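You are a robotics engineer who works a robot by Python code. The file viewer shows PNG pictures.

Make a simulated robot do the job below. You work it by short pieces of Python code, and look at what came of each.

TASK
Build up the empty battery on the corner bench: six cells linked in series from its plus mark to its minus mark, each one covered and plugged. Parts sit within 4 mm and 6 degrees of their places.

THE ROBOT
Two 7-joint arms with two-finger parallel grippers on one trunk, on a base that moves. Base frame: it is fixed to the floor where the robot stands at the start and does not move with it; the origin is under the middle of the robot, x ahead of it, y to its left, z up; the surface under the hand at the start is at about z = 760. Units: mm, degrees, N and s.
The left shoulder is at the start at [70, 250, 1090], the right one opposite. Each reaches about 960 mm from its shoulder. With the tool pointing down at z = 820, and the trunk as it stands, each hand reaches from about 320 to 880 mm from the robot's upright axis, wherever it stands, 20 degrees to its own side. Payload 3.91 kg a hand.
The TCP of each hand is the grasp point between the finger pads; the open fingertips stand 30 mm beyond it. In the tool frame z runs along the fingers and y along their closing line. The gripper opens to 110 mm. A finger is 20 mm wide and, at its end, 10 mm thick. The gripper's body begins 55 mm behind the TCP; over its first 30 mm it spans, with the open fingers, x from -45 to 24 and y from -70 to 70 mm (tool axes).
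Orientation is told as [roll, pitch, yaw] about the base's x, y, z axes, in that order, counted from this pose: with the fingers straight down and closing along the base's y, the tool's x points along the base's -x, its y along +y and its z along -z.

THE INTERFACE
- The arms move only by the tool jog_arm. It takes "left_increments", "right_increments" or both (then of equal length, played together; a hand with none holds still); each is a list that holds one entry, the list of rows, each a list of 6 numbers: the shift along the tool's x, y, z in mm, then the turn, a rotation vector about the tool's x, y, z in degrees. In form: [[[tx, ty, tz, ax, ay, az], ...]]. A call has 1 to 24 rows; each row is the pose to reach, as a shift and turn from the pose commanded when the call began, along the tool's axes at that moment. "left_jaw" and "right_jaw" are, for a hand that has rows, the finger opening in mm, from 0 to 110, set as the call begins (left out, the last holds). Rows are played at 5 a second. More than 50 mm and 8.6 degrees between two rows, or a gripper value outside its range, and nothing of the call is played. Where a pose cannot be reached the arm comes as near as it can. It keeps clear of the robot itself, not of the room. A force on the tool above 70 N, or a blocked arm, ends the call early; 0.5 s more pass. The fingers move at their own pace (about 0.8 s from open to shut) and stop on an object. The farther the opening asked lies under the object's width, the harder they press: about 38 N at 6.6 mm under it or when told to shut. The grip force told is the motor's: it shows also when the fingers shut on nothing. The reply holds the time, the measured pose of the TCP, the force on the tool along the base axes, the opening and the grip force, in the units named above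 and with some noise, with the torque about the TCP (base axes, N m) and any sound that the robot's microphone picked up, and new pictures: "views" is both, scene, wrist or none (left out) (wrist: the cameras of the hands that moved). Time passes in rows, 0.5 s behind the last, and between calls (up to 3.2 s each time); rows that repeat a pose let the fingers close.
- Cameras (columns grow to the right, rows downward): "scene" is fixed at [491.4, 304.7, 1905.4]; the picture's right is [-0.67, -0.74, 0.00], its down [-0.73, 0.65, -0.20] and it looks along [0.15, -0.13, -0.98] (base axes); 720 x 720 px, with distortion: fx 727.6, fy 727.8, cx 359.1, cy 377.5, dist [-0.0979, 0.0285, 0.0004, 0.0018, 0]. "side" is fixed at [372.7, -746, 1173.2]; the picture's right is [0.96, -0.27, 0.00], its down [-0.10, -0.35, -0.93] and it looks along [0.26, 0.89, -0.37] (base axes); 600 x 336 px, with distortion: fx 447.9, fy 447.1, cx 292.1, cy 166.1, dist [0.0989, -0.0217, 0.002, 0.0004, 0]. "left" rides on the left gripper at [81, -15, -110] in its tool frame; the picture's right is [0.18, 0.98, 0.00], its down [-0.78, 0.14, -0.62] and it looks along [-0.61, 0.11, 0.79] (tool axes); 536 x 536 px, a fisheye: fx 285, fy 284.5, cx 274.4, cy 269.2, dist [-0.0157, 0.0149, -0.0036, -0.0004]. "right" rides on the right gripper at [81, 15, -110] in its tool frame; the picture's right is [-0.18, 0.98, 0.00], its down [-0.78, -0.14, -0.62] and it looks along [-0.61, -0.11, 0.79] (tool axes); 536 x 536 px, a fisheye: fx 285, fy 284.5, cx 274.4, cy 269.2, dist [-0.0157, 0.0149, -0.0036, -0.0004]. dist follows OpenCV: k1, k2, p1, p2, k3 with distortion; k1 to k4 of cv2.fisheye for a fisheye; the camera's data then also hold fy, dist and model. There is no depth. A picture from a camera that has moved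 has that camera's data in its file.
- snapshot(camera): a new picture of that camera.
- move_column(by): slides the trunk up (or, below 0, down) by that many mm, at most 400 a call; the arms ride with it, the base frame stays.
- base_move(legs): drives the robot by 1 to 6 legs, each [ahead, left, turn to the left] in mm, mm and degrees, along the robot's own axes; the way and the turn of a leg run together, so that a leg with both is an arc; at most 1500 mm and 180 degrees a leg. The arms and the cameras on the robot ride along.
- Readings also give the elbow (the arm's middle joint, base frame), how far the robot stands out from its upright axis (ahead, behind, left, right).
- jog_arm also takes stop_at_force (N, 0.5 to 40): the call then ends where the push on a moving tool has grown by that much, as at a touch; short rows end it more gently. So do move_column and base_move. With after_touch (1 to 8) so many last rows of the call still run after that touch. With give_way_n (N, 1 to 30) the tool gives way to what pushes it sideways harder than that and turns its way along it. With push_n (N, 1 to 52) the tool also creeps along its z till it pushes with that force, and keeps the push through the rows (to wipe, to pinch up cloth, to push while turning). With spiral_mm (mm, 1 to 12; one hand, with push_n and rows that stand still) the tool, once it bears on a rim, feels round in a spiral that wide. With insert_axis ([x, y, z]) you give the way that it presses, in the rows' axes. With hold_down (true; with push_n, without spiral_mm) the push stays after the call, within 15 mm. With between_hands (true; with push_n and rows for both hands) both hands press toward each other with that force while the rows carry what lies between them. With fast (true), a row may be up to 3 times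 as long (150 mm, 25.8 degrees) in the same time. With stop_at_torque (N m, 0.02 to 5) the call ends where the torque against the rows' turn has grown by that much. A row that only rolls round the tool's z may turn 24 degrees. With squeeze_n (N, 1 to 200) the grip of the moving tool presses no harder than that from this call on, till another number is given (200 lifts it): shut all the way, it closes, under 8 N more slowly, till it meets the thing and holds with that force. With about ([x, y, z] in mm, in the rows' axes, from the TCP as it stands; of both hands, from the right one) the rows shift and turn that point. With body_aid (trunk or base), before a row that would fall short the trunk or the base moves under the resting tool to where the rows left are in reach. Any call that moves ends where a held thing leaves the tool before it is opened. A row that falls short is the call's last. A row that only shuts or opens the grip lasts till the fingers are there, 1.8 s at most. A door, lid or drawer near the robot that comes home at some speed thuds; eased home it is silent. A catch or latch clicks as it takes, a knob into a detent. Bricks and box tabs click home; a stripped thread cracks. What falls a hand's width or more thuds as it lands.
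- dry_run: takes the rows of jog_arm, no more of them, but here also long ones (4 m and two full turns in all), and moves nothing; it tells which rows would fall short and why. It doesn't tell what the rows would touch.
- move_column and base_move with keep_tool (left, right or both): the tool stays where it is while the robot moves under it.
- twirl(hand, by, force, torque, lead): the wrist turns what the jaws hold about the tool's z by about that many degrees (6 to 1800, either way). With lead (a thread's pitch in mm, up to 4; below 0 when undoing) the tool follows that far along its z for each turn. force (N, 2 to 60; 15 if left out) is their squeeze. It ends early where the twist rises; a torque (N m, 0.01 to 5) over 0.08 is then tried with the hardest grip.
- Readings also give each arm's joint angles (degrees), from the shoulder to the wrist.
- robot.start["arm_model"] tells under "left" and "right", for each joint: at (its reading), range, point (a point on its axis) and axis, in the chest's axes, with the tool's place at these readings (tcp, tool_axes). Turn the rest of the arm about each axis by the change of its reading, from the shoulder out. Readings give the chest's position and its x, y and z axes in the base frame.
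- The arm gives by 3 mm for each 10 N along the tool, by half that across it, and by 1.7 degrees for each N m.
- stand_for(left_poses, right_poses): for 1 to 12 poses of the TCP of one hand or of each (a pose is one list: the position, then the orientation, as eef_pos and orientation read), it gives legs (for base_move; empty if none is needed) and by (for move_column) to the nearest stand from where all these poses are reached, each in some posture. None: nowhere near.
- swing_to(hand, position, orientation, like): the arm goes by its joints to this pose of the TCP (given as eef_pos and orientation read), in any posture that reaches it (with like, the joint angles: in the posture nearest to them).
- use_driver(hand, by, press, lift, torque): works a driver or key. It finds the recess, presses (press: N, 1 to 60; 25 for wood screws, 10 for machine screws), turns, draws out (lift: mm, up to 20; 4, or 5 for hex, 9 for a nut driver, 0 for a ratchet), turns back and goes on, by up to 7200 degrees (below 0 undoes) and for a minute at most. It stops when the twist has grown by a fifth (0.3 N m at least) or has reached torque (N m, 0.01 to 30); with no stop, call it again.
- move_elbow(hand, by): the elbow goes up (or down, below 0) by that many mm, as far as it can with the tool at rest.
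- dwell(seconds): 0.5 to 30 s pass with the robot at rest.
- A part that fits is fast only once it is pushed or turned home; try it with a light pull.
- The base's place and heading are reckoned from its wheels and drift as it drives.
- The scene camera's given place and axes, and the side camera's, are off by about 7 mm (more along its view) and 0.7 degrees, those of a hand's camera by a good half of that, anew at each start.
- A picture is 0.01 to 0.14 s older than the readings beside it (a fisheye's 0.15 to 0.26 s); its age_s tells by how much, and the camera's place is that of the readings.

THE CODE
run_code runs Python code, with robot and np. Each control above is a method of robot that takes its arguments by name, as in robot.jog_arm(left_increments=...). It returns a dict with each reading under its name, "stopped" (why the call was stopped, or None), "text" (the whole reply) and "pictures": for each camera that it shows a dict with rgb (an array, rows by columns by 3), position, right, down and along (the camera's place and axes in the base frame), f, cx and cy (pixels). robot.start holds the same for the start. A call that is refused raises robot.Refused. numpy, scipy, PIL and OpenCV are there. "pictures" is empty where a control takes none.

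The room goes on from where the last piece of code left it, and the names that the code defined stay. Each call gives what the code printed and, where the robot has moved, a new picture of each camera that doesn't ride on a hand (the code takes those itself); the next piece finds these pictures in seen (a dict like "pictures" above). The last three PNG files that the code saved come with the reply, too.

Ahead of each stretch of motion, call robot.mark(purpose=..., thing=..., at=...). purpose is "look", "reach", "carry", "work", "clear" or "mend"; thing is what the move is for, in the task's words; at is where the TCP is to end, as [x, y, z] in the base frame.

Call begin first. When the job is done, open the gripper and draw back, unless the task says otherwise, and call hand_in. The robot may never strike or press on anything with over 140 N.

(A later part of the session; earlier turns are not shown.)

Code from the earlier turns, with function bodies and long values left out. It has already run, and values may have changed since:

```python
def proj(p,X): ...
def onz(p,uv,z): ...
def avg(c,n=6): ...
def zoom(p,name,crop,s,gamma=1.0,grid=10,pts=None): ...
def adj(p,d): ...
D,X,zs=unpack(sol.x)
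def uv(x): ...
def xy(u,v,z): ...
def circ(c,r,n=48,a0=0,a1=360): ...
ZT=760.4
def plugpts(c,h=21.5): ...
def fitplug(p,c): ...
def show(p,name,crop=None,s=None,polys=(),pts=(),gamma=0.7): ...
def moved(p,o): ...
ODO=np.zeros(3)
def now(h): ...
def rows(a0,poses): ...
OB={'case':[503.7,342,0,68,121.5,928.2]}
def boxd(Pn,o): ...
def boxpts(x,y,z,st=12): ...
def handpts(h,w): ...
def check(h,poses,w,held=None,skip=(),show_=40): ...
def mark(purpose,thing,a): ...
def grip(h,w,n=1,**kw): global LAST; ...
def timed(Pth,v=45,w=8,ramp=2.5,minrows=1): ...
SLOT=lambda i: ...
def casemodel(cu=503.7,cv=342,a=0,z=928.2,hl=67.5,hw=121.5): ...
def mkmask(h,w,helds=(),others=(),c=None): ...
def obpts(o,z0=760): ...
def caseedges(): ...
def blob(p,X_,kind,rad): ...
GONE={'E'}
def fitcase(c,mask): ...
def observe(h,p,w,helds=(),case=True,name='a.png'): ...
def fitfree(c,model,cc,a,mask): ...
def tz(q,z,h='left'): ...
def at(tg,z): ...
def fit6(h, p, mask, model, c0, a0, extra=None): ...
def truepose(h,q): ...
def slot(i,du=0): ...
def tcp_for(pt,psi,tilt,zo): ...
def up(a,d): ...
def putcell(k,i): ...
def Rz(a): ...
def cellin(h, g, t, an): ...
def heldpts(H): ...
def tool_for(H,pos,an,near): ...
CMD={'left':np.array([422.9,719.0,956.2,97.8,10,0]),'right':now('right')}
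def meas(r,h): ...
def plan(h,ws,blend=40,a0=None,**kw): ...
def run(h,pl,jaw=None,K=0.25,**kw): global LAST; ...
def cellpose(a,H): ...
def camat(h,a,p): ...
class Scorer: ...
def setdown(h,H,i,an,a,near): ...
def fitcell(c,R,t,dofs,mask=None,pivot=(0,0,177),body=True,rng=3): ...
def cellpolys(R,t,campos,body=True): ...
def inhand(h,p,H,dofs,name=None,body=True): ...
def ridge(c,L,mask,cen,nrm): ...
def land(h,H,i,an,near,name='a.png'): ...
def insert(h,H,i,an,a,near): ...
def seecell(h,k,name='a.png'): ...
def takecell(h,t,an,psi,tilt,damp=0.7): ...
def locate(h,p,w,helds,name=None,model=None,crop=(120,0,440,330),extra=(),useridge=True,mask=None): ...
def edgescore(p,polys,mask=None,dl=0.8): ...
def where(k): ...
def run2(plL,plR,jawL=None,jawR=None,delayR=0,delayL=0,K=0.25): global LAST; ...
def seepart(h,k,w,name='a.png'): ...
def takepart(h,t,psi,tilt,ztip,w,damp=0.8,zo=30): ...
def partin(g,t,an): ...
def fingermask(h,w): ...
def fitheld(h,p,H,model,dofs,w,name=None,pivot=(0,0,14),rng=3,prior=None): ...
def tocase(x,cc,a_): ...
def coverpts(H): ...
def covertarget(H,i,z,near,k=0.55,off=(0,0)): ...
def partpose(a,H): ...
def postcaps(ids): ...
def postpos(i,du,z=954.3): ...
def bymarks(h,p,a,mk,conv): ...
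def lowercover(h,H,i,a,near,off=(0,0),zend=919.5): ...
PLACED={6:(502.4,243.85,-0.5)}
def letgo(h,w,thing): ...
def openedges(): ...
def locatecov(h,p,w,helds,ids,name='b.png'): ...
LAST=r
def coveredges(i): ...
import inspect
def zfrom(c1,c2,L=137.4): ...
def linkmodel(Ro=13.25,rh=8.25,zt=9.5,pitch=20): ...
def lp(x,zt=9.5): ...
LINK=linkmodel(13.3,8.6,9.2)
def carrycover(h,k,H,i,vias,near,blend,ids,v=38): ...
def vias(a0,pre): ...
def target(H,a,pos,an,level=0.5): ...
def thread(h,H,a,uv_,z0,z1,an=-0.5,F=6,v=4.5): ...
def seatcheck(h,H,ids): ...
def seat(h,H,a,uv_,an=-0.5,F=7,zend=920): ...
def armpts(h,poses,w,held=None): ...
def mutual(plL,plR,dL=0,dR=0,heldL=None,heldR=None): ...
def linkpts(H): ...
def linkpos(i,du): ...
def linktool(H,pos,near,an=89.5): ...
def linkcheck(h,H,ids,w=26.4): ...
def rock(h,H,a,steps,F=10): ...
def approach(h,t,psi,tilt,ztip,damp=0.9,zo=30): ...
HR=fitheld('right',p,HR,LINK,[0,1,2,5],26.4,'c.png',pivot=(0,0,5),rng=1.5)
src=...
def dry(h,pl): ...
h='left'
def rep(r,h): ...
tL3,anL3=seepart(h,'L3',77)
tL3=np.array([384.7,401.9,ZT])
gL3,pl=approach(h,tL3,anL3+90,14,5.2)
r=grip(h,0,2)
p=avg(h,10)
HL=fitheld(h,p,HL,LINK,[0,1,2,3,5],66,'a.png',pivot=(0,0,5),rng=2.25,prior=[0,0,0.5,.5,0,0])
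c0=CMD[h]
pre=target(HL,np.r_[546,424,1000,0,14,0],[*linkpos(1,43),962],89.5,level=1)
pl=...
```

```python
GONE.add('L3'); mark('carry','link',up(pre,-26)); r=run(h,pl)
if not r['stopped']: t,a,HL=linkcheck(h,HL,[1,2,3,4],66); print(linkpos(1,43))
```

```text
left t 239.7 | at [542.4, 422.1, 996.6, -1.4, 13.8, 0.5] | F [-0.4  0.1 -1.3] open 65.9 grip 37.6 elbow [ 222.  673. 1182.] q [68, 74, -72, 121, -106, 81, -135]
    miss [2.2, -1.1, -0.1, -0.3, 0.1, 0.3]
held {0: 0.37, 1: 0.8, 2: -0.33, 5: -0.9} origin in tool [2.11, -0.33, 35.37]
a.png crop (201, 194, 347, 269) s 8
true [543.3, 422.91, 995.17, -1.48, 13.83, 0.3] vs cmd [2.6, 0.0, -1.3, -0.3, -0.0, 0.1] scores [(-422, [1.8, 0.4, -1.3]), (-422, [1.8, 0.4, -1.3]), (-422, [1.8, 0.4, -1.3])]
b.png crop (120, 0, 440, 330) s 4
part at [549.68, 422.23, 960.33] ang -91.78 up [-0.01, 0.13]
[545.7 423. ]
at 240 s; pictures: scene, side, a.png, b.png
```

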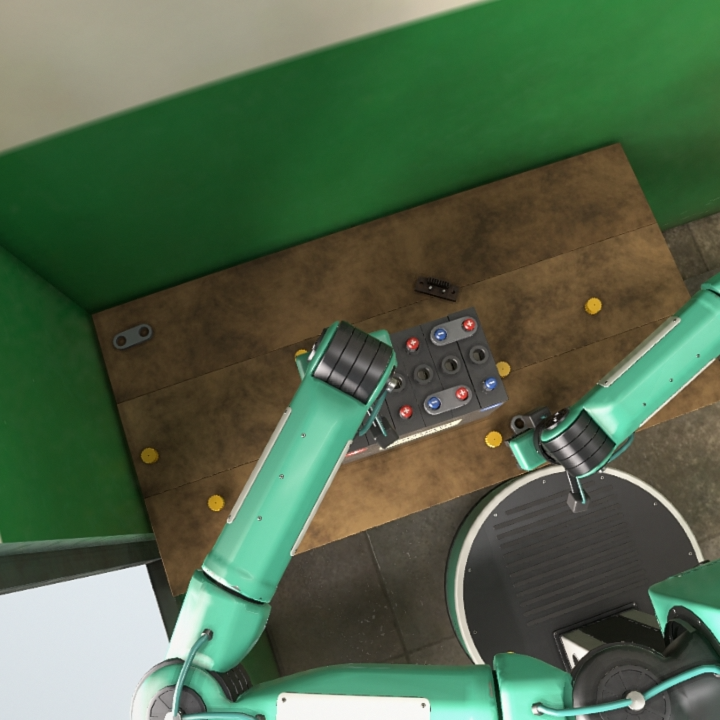

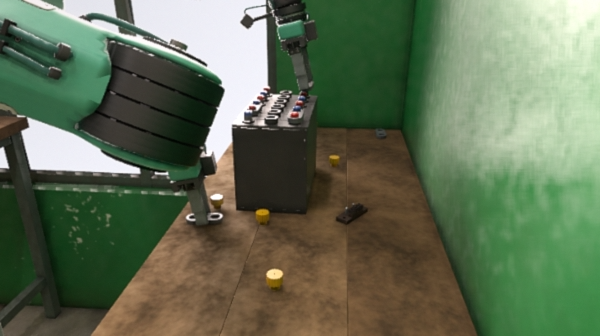

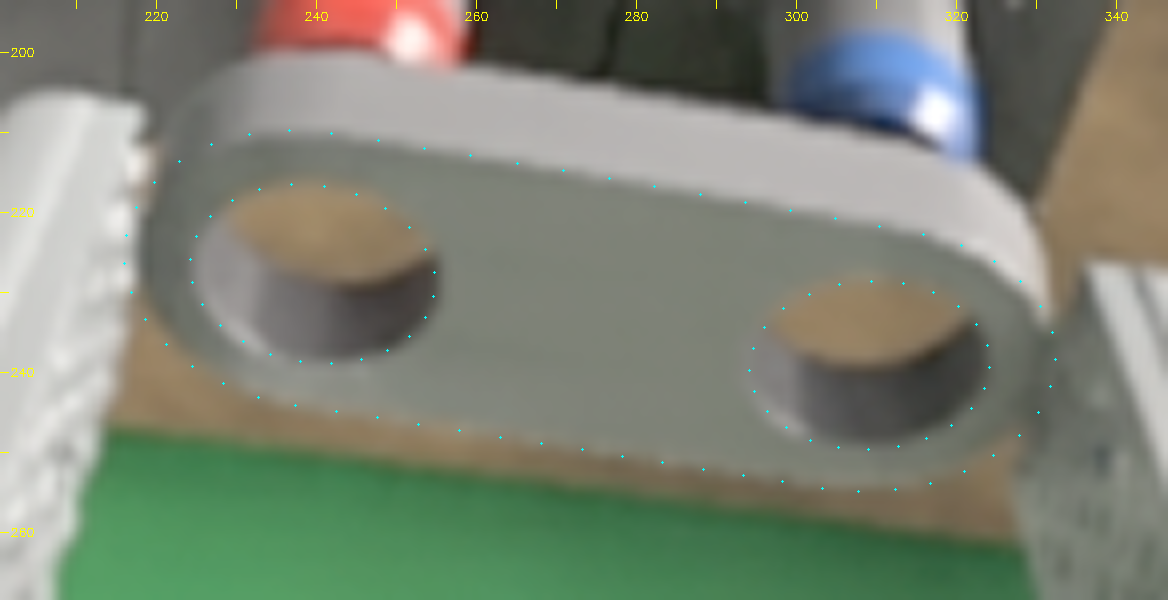

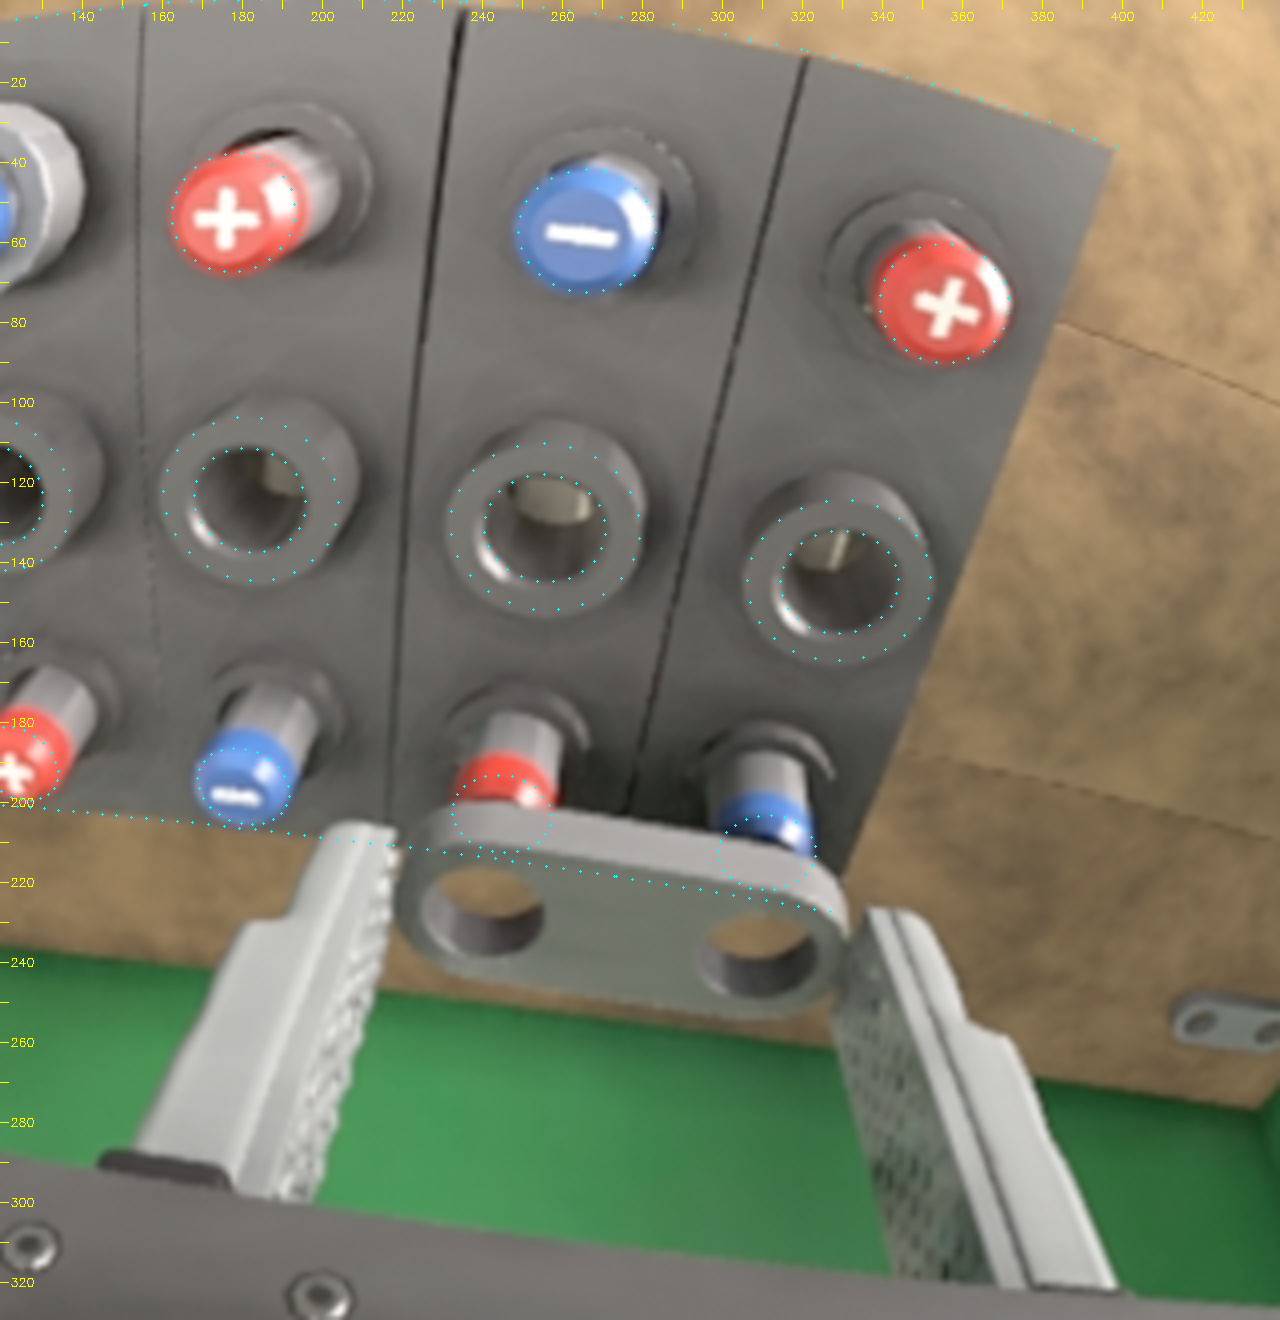

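```python
r=thread(h,HL,a,linkpos(1,43)+[.2,0],958,932.5,an=89.3,F=7,v=4.5)
CMD[h][2]=meas(r,h)[2]-2
t,a,HL=linkcheck(h,HL,[1,2,3,4],66)
```

```text
left t 242.0 | at [538.0, 423.3, 974.6, -0.2, 13.8, 0.1] | F [-0.1 -0.9  0.2] open 65.9 grip 37.8 elbow [ 220.  679. 1179.] q [72, 75, -78, 121, -107, 78, -132]
    ["stopped in row 9 (left hand): the force on the tool changed by as much as was asked; the commanded pose now lies on the row's line, as far along as the tool got"]
    miss [-1.4, -0.7, 7.6, 0.2, -0.1, -0.0]
held {0: 1.25, 1: 0.59, 2: -0.42, 5: 1.75} origin in tool [1.65, -1.57, 35.92]
a.png crop (199, 195, 345, 269) s 8
true [538.48, 423.61, 972.16, -0.23, 13.76, 0.13] vs cmd [-1.1, 0.1, -0.8, 0.2, -0.1, -0.1] scores [(-374, [-0.4, 0.5, -1.8]), (-374, [-0.4, 0.5, -1.8]), (-374, [-0.4, 0.5, -1.8])]
b.png crop (120, 0, 440, 330) s 4
part at [545.41, 421.93, 936.87] ang -88.75 up [0.06, -0.04]
at 242 s; pictures: scene, side, a.png, b.png
```

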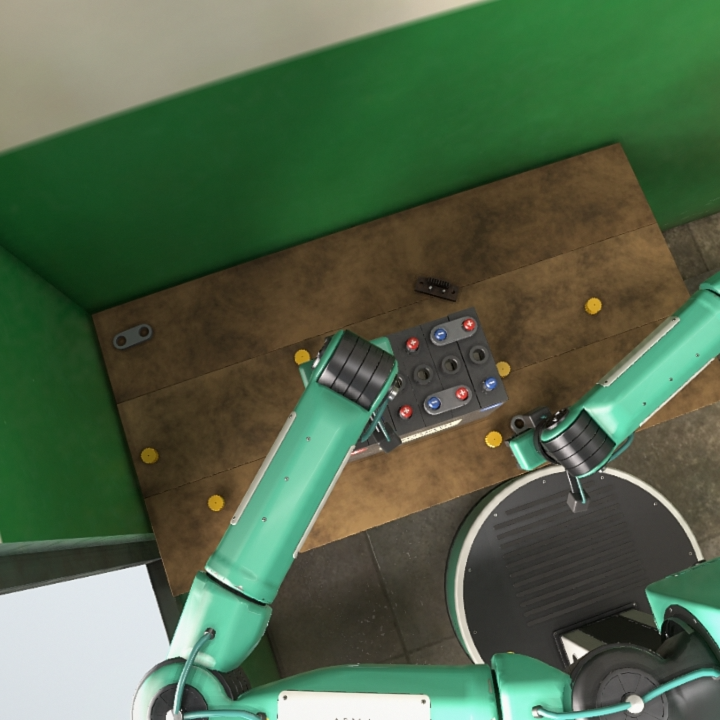

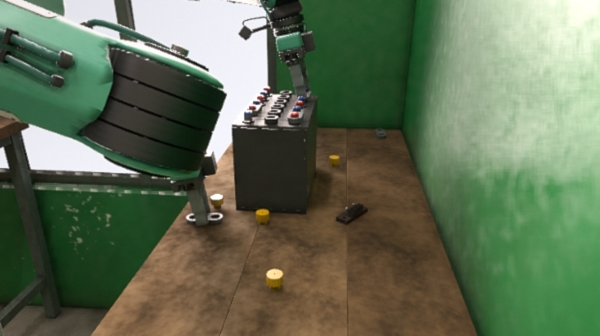

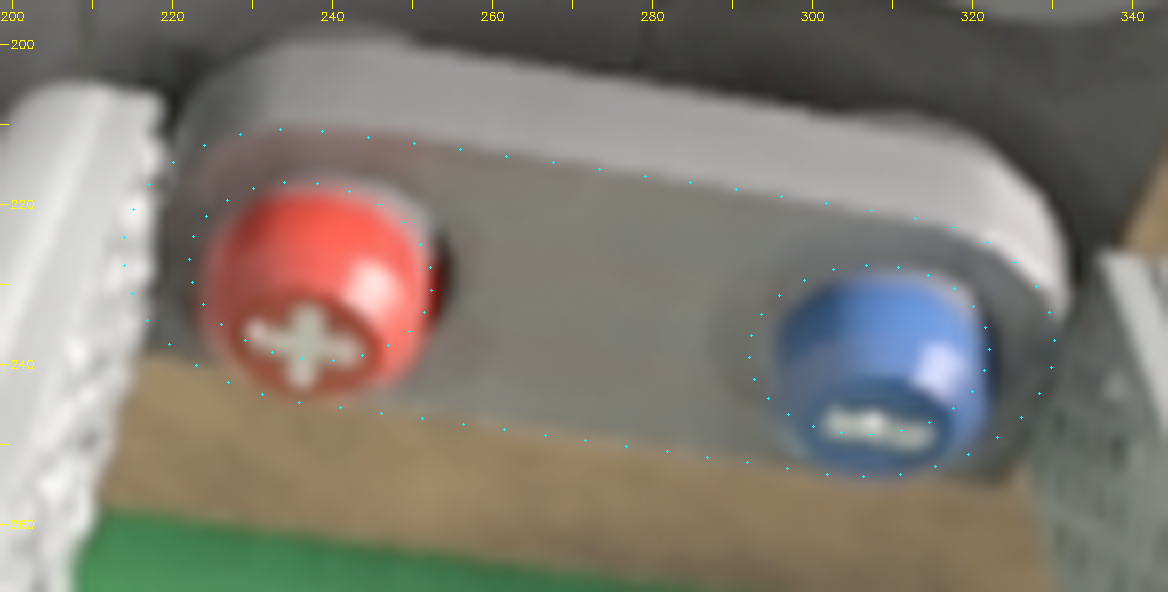

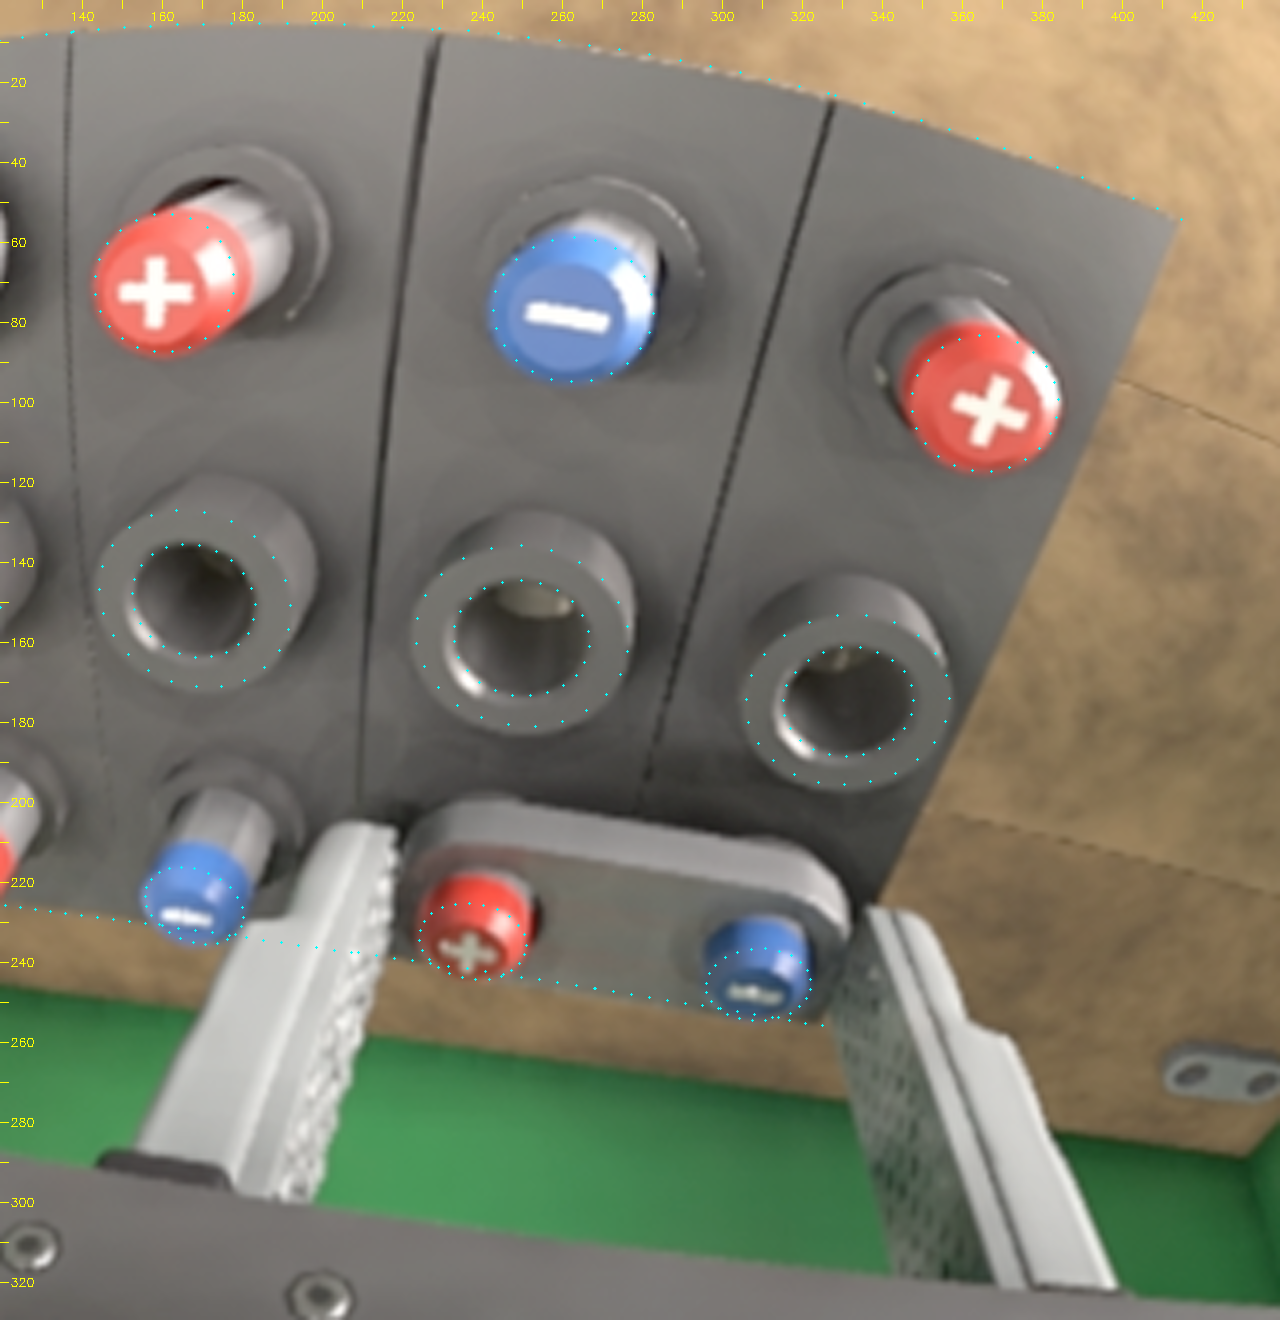

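```python
OB['lk12']=[545.6,423,0,13.3,33.3,945.8]
cs=moved(adj(avg('scene',12),D['scene']),ODO); GP={}
for k in('G1','G2','G3','G4','G5','G6'):
    f_=fitplug(cs,X[k]); GP[k]=uv(X[k])[:2]; print(k,uv(X[k]).round(1),None if f_ is None else (uv(f_[0]).round(1),np.round(f_[1:],2)))
h='left'; CMD[h]=a.copy(); gG=tcp_for([*GP['G6'],ZT+9.5],60,0,30); print(gG)
pl1=plan(h,[up(a,35)],a0=a,ramp=1.5)
plL=plan(h,[np.r_[490,560,1005,30,6,0],up(gG,140)+[0,0,0,-5,0,0],up(gG,40)],[40,60],a0=up(a,35)); check(h,plL[1],71)
preR=target(HR,np.r_[459,384,1000,-90,10,0],[*linkpos(2,-43),962],89.5,level=1); c0=CMD['right']; print(preR)
plR=plan('right',[up(c0,40),up(c0,190)+[0,10,0,-25,0,0],np.r_[430,300,1020,-65,10,0],up(preR,18),preR],[20,40,30,16],v=40,ramp=3.5); check('right',plR[1],26.5,linkpts(HR)[0])
mutual(plL,plR,0,0,None,linkpts(HR)[0]); r_=dry('right',plR)
```

```text
G1 [546.3  -5.3 781.4] (array([546.2,  -6.8, 781.4]), array([-0.4,  0.1]))
G2 [495.  175.9 781.4] (array([494.9, 173.3, 781.4]), array([-0.7,  0.6]))
G3 [394.5 228.5 781.4] (array([394.2, 227.9, 781.4]), array([-0.2,  0.1]))
G4 [615.1 472.2 781.4] (array([616.7, 472.7, 781.4]), array([-0.5,  0.5]))
G5 [542.7 749.9 781.4] (array([543.1, 750.4, 781.4]), array([-0.4,  0.1]))
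G6 [438.6 669.8 781.4] (array([439.1, 671.1, 781.4]), array([-0.5,  0.2]))
[438.6 669.8 799.9  60.    0.    0. ]
left 13 rows; ik err 0.0 q end [  62.   91.  -91.   98.  -94.   62. -112.] j4 98..121 j6 max 84 j7 -133..-112 elbow [ 114.  697. 1206.]
  near: {'elbow/left': 14, 'fing/Dp': 20, 'fing/Fp': 21, 'fing/Ep': 25, 'fing/lk12': 30}
[460.7 390.6 997.4 -90.5   9.7   0.2]
right 19 rows; ik err 114.4 q end [ 85. -23. -89.  62. -95.  95.   9.] j4 60..111 j6 max 107 j7 -75..10 elbow [ 456.  -31. 1181.]
  near: {'held/table': 5, 'held/Ep': 8, 'held/Fp': 8, 'fing/table': 9, 'fing/Fp': 12, 'fing/Ep': 15, 'held/Ap': 17, 'held/Bp': 19, 'held/Dp': 21, 'held/lk45': 21, 'held/Cp': 26, 'body/case': 28, 'fing/Ap': 28, 'held/case': 30, 'fing/Cp': 30, 'fing/Bp': 32, 'fing/case': 34, 'fing/lk45': 35}
between arms [191, 187, 186, 190, 201, 214, 221, 224, 215, 202, 189, 179, 166, 152, 131, 114, 102, 99, 99, 99]
dry: right hand would fall short: row 14, 15, 16, 17, 18, 19 (row 14: joint 2 at its end (1 is at the shoulder); short by 24.0 mm and 7.0 degrees; no clear posture reaches the last pose from here; it does with the base 0.0 mm ahead and 100.0 to the left and the trunk moved by -150.0; with body_aid the robot looks for a place from which the rows are in reach)
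at 242 s; pictures: scene, side
```

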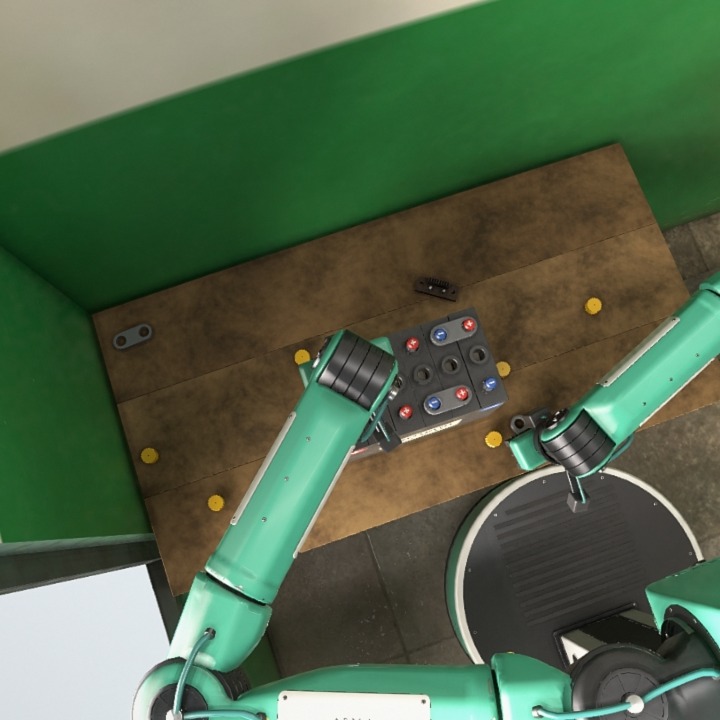

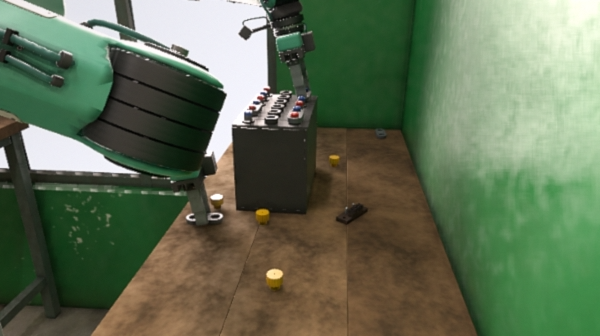

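```python
preR=target(HR,np.r_[545,344,1000,-90,10,0],[*linkpos(3,43),962],89.5,level=1); c0=CMD['right']; print(preR)
plR=plan('right',[up(c0,40),up(c0,190)+[0,10,0,-25,0,0],np.r_[470,270,1022,-60,10,0],up(preR,18),preR],[20,40,30,16],v=40,ramp=3.5); check('right',np.r_[plR[1],up(preR,-28)[None]],26.5,linkpts(HR)[0],skip=('Bp','Ep'))
mutual(plL,plR,0,0,None,linkpts(HR)[0]); r_=dry('right',(plR[0],np.r_[plR[1],up(preR,-28)[None]]))
```

```text
[546.5 350.3 997.4 -90.5   9.7   0.2]
right 20 rows; ik err 74.4 q end [ 88. -23. -98.  56. -89.  87.  -7.] j4 51..111 j6 max 106 j7 -75..-5 elbow [ 457.  -31. 1199.]
  near: {'held/case': 2, 'held/table': 5, 'fing/case': 6, 'fing/table': 9, 'held/lk56': 13, 'held/lk12': 13, 'held/Ap': 17, 'held/Cp': 18, 'held/Fp': 19, 'fing/Ap': 20, 'body/case': 28, 'fing/Cp': 28, 'held/lk45': 31, 'fing/lk12': 33, 'fing/lk45': 34, 'fing/Fp': 36, 'fing/lk56': 38}
between arms [191, 187, 186, 190, 201, 214, 222, 226, 216, 206, 198, 194, 190, 182, 174, 169, 165, 163, 163, 163]
dry: right hand would fall short: row 13, 14, 15, 16, 17, 18, 19, 20 (row 13: the arm would meet the other arm; short by 8.0 mm and 2.0 degrees; no clear posture reaches the last pose from here; it does with the base 71.0 mm ahead and 71.0 to the left; it does with the tool turned by [27.0, -12.0, 0.0] degrees about the base axes; with body_aid the robot looks for a place from which the rows are in reach)
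at 242 s; pictures: scene, side
```

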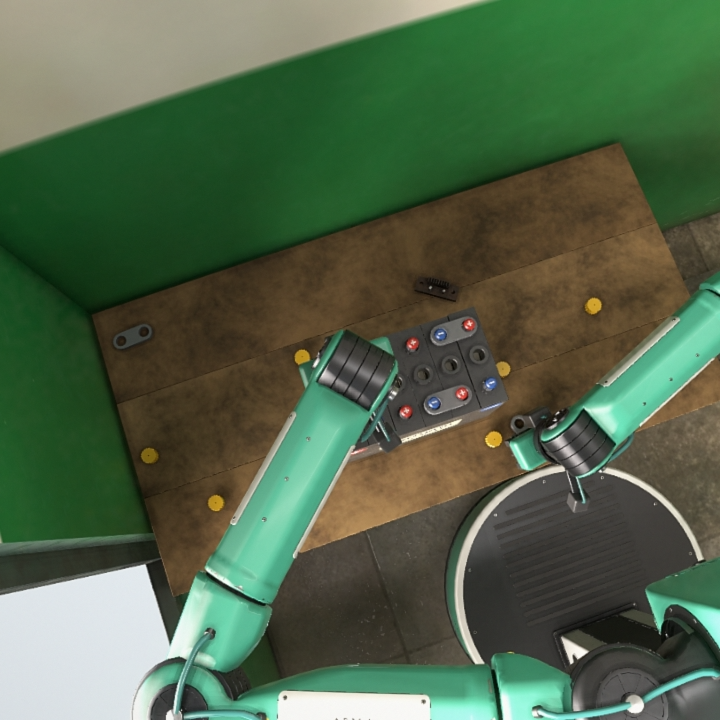

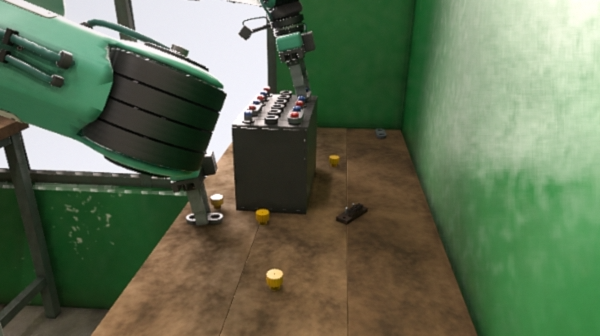

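```python
GP['G3']=np.array([393.6,227.3]); GP['G6']=np.array([438.6,670.3])
gG=tcp_for([*GP['G6'],ZT+12.5],60,0,30); gR=tcp_for([*GP['G3'],ZT+13],0,15,30); print(gG,gR)
h='left'; plL1=plan(h,[up(a,35)],a0=a,ramp=1.5); plL1=(a.copy(),np.r_[a[None],plL1[1]])
plL=plan(h,[np.r_[490,560,1005,30,6,0],up(gG,140)+[0,0,0,-5,0,0],up(gG,40)],[40,60],a0=up(a,35)); check(h,plL[1],71)
c0=CMD['right']; plR=plan('right',[up(c0,36),up(gR,40)],20,v=25); check('right',np.r_[plR[1],gR[None]],37); plR=(c0.copy(),np.r_[c0[None],plR[1]])
r_=dry('right',(plR[0],np.r_[plR[1],gR[None]]))
for nm,ps_,tl,i in(('G3',55,15,4),('G2',55,20,5),('G1',-90,0,6),('G1',55,0,6)):
    g_=tcp_for([*PLACED[i][:2],948],ps_,tl,30); print(nm,ps_,tl); check('right',np.array([up(gR,220),up(g_,40),g_]),24,show_=12,skip=('Ap','Bp','Cp'))
```

```text
[438.6 670.3 802.9  60.    0.    0. ] [385.8 227.3 802.4   0.   15.    0. ]
left 13 rows; ik err 0.0 q end [  63.   91.  -91.   98.  -94.   62. -112.] j4 98..121 j6 max 84 j7 -133..-112 elbow [ 112.  697. 1206.]
  near: {'elbow/left': 14, 'fing/Dp': 20, 'fing/Fp': 21, 'fing/Ep': 25, 'fing/lk12': 30}
right 8 rows; ik err 0.0 q end [  69.  -11. -109.   97. -127.   85.  -66.] j4 97..106 j6 max 88 j7 -75..-65 elbow [ 458. -114. 1066.]
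  near: {'fing/table': 8, 'body/case': 21, 'fing/case': 32, 'body/lk45': 33, 'body/Ap': 35}
dry: every row is in reach
G3 55 15
right 3 rows; ik err 0.0 q end [  83.  -13.  -91.   81. -106.   78. -139.] j4 81..106 j6 max 100 j7 -140..-65 elbow [ 478.  -93. 1167.]
  near: {'fing/lk45': 7, 'fing/Ep': 12}
G2 55 20
right 3 rows; ik err 0.0 q end [  83.   -6.  -92.   92. -111.   74. -135.] j4 92..106 j6 max 100 j7 -135..-65 elbow [ 489. -147. 1166.]
  near: {'fing/lk45': 6, 'fing/lk56': 10}
G1 -90 0
right 3 rows; ik err 0.0 q end [  74.   -9.  -80.   83. -107.  100.   -1.] j4 83..106 j6 max 105 j7 -65..-1 elbow [ 474. -122. 1112.]
  near: {'fing/lk56': 9}
G1 55 0
right 3 rows; ik err 0.0 q end [  83.   -9.  -89.   83.  -97.   91. -144.] j4 83..106 j6 max 100 j7 -144..-65 elbow [ 486. -127. 1166.]
  near: {'fing/lk56': 7}
at 242 s; pictures: scene, side
```

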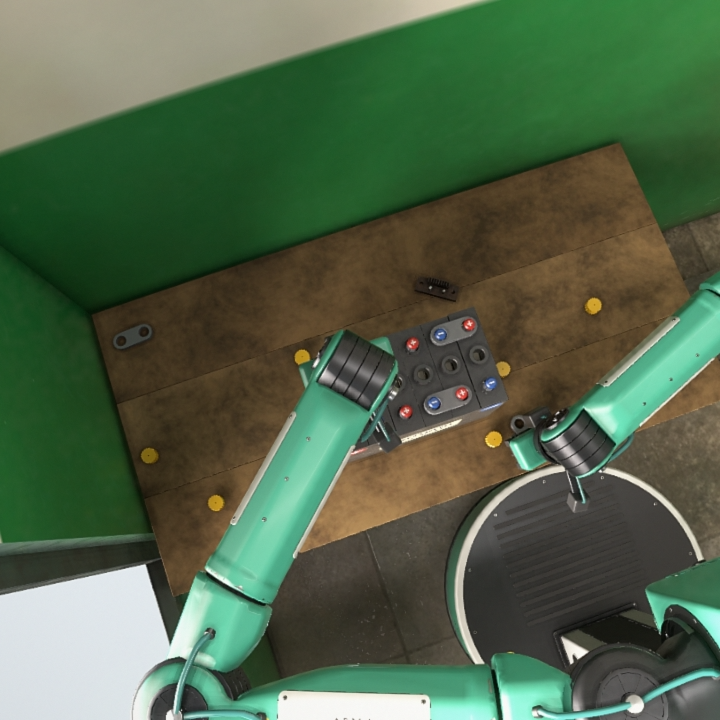

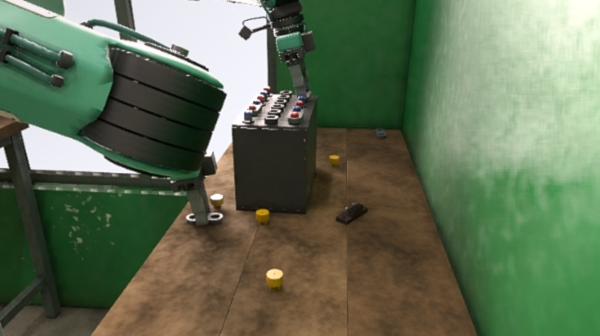

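```python
mark('clear','link',up(a,35)); r=run2(plL1,plR,71.5,37)
p=avg('right',12); c=adj(p,D['right']); pt=proj(c,xy(*GP['G3'],775))[0]; x0,y0=int(pt[0])-45,int(pt[1])-45
f_=fitplug(c,xy(*GP['G3'],781.9)); print(uv(f_[0]),f_[1:])
show(c,'a.png',(x0,y0,x0+90,y0+90),14,[plugpts(f_[0])],gamma=0.8)
zoom(avg('side',16),'b.png',(250,260,300,300),24,0.8,5)
```

```text
left t 244.0 | at [536.1, 422.0, 1008.5, -0.2, 13.9, 0.2] | F [0.4 0.9 0.2] open 70.7 grip 0.0 elbow [ 220.  680. 1186.] q [75, 75, -76, 122, -104, 82, -133]
    miss [-2.3, -1.7, 1.8, 0.1, 0.0, 0.1]
right t 244.0 | at [387.8, 227.4, 842.5, -0.1, 14.7, -0.1] | F [ 0.6 -0.1 -0.4] open 36.6 grip 0.0 elbow [ 466. -117. 1087.] q [72, -10, -106, 100, -123, 88, -65]
    miss [1.4, 0.1, -0.6, -0.1, -0.3, -0.1]
[399.  228.1 781.9] (np.float64(-0.1278344979707766), np.float64(0.7374481644974308))
a.png crop (220, 149, 310, 239) s 14
at 244 s; pictures: scene, side, a.png, b.png
```

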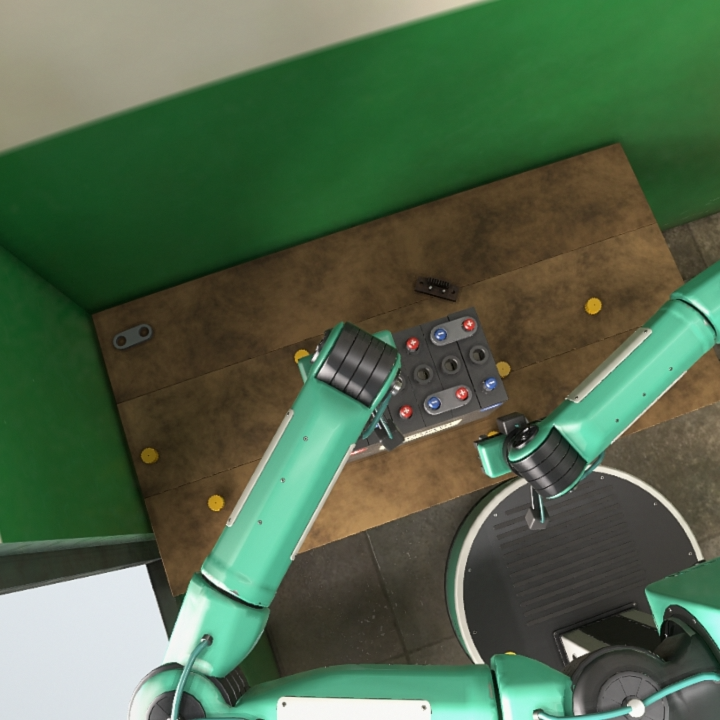

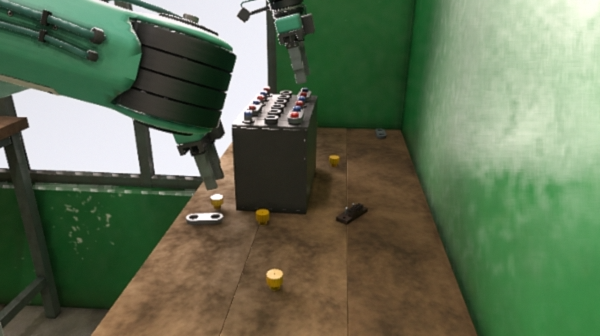

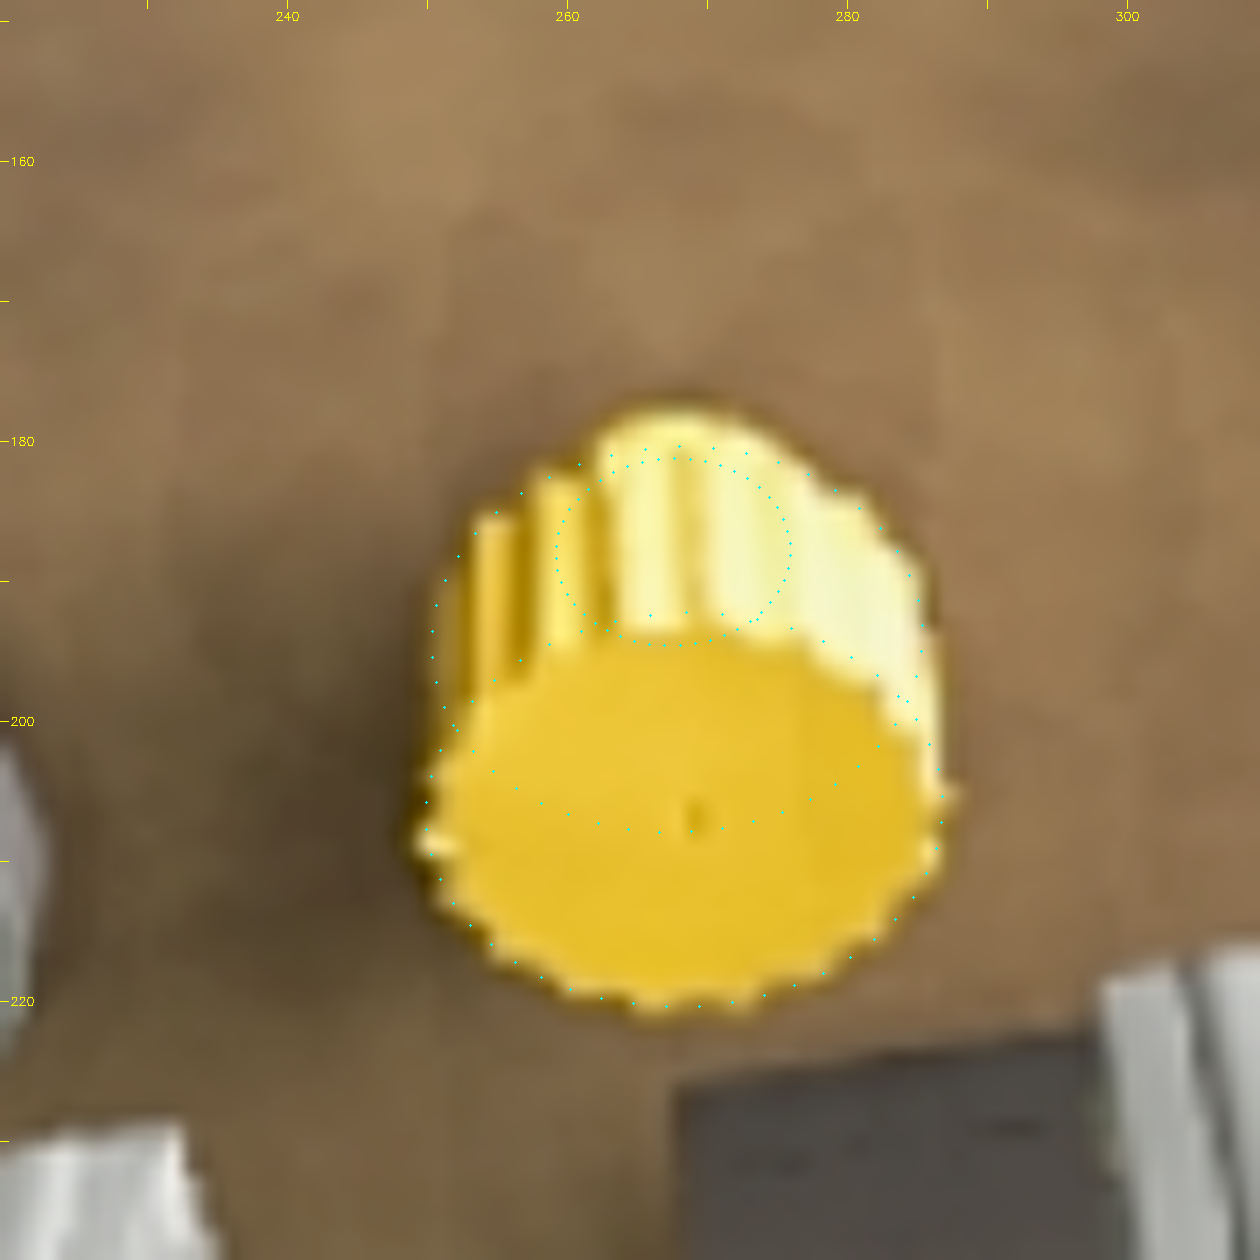

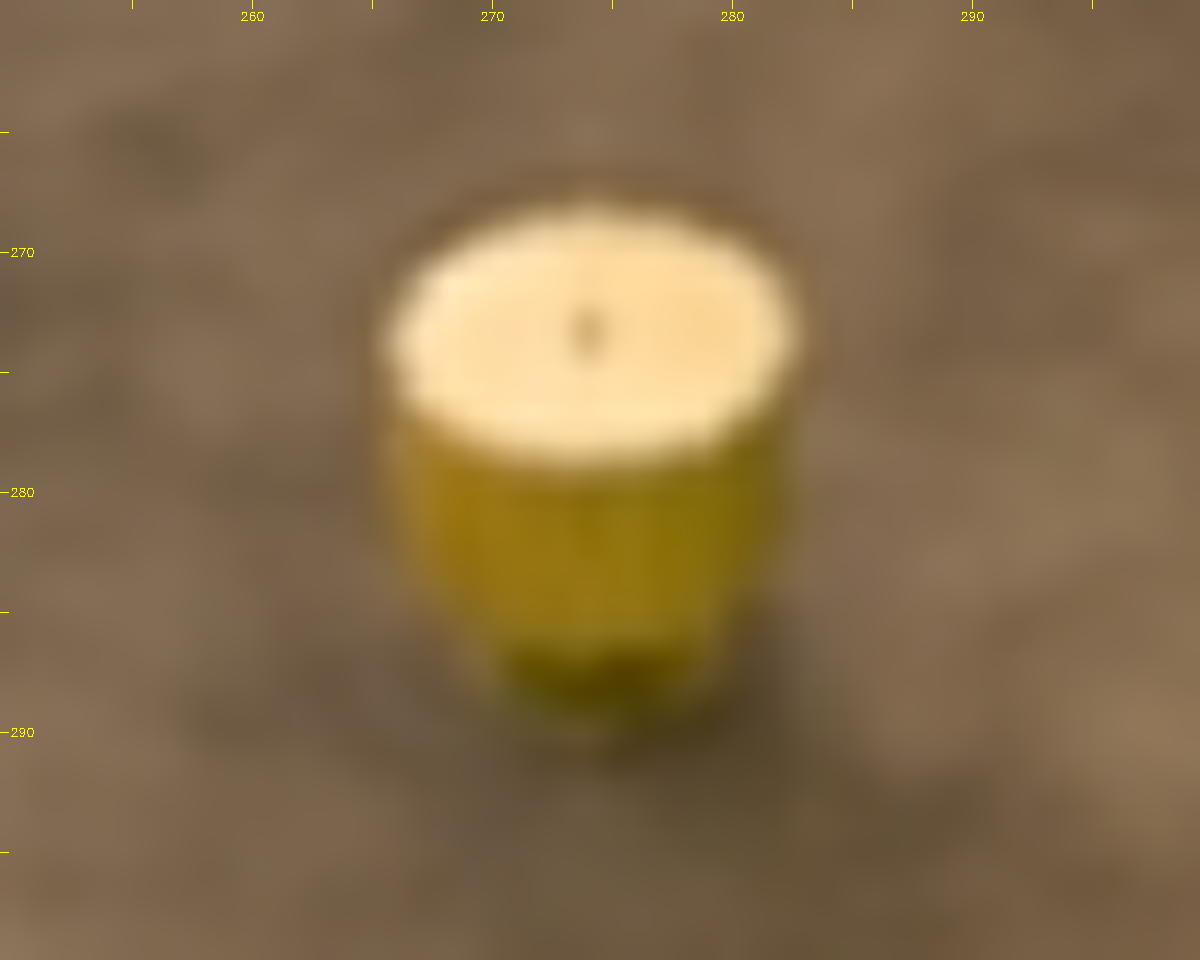

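```python
def plugm(Ht=26,hh=14.5,R=12.2,rs=7):
    return [circ(np.array([0,0,Ht]),R,37)[:-1],circ(np.array([0,0,Ht-hh]),R,37)[:-1],circ(np.array([0,0,0.]),rs,25)[:-1]]
for z in(782,784,786,788,790): print(z,uv(onz(c,np.array([(269.2,207)]),z))[0].round(1))
cs=moved(adj(avg('scene',12),D['scene']),ODO)
# the stem's near edge on the bench
for z in(760,761.5): print('stem edge',uv(onz(c,np.array([(268,177.6),(262,181),(275,180.5)]),z)).round(1).tolist())
P_=[xy(394,228,ZT)+m for m in plugm(27,15,12.2,7)]
show(c,'a.png',(x0,y0,x0+90,y0+90),14,P_,gamma=0.8)
```

```text
782 [399.1 228.6 782. ]
784 [397.5 228.8 784. ]
786 [395.8 229.1 786. ]
788 [394.2 229.3 788. ]
790 [392.6 229.6 790. ]
stem edge [[390.4, 230.0, 760.0], [392.4, 225.3, 760.0], [393.8, 234.4, 760.0]]
stem edge [[389.4, 230.2, 761.5], [391.3, 225.5, 761.5], [392.8, 234.5, 761.5]]
a.png crop (220, 149, 310, 239) s 14
at 244 s; pictures: a.png
```

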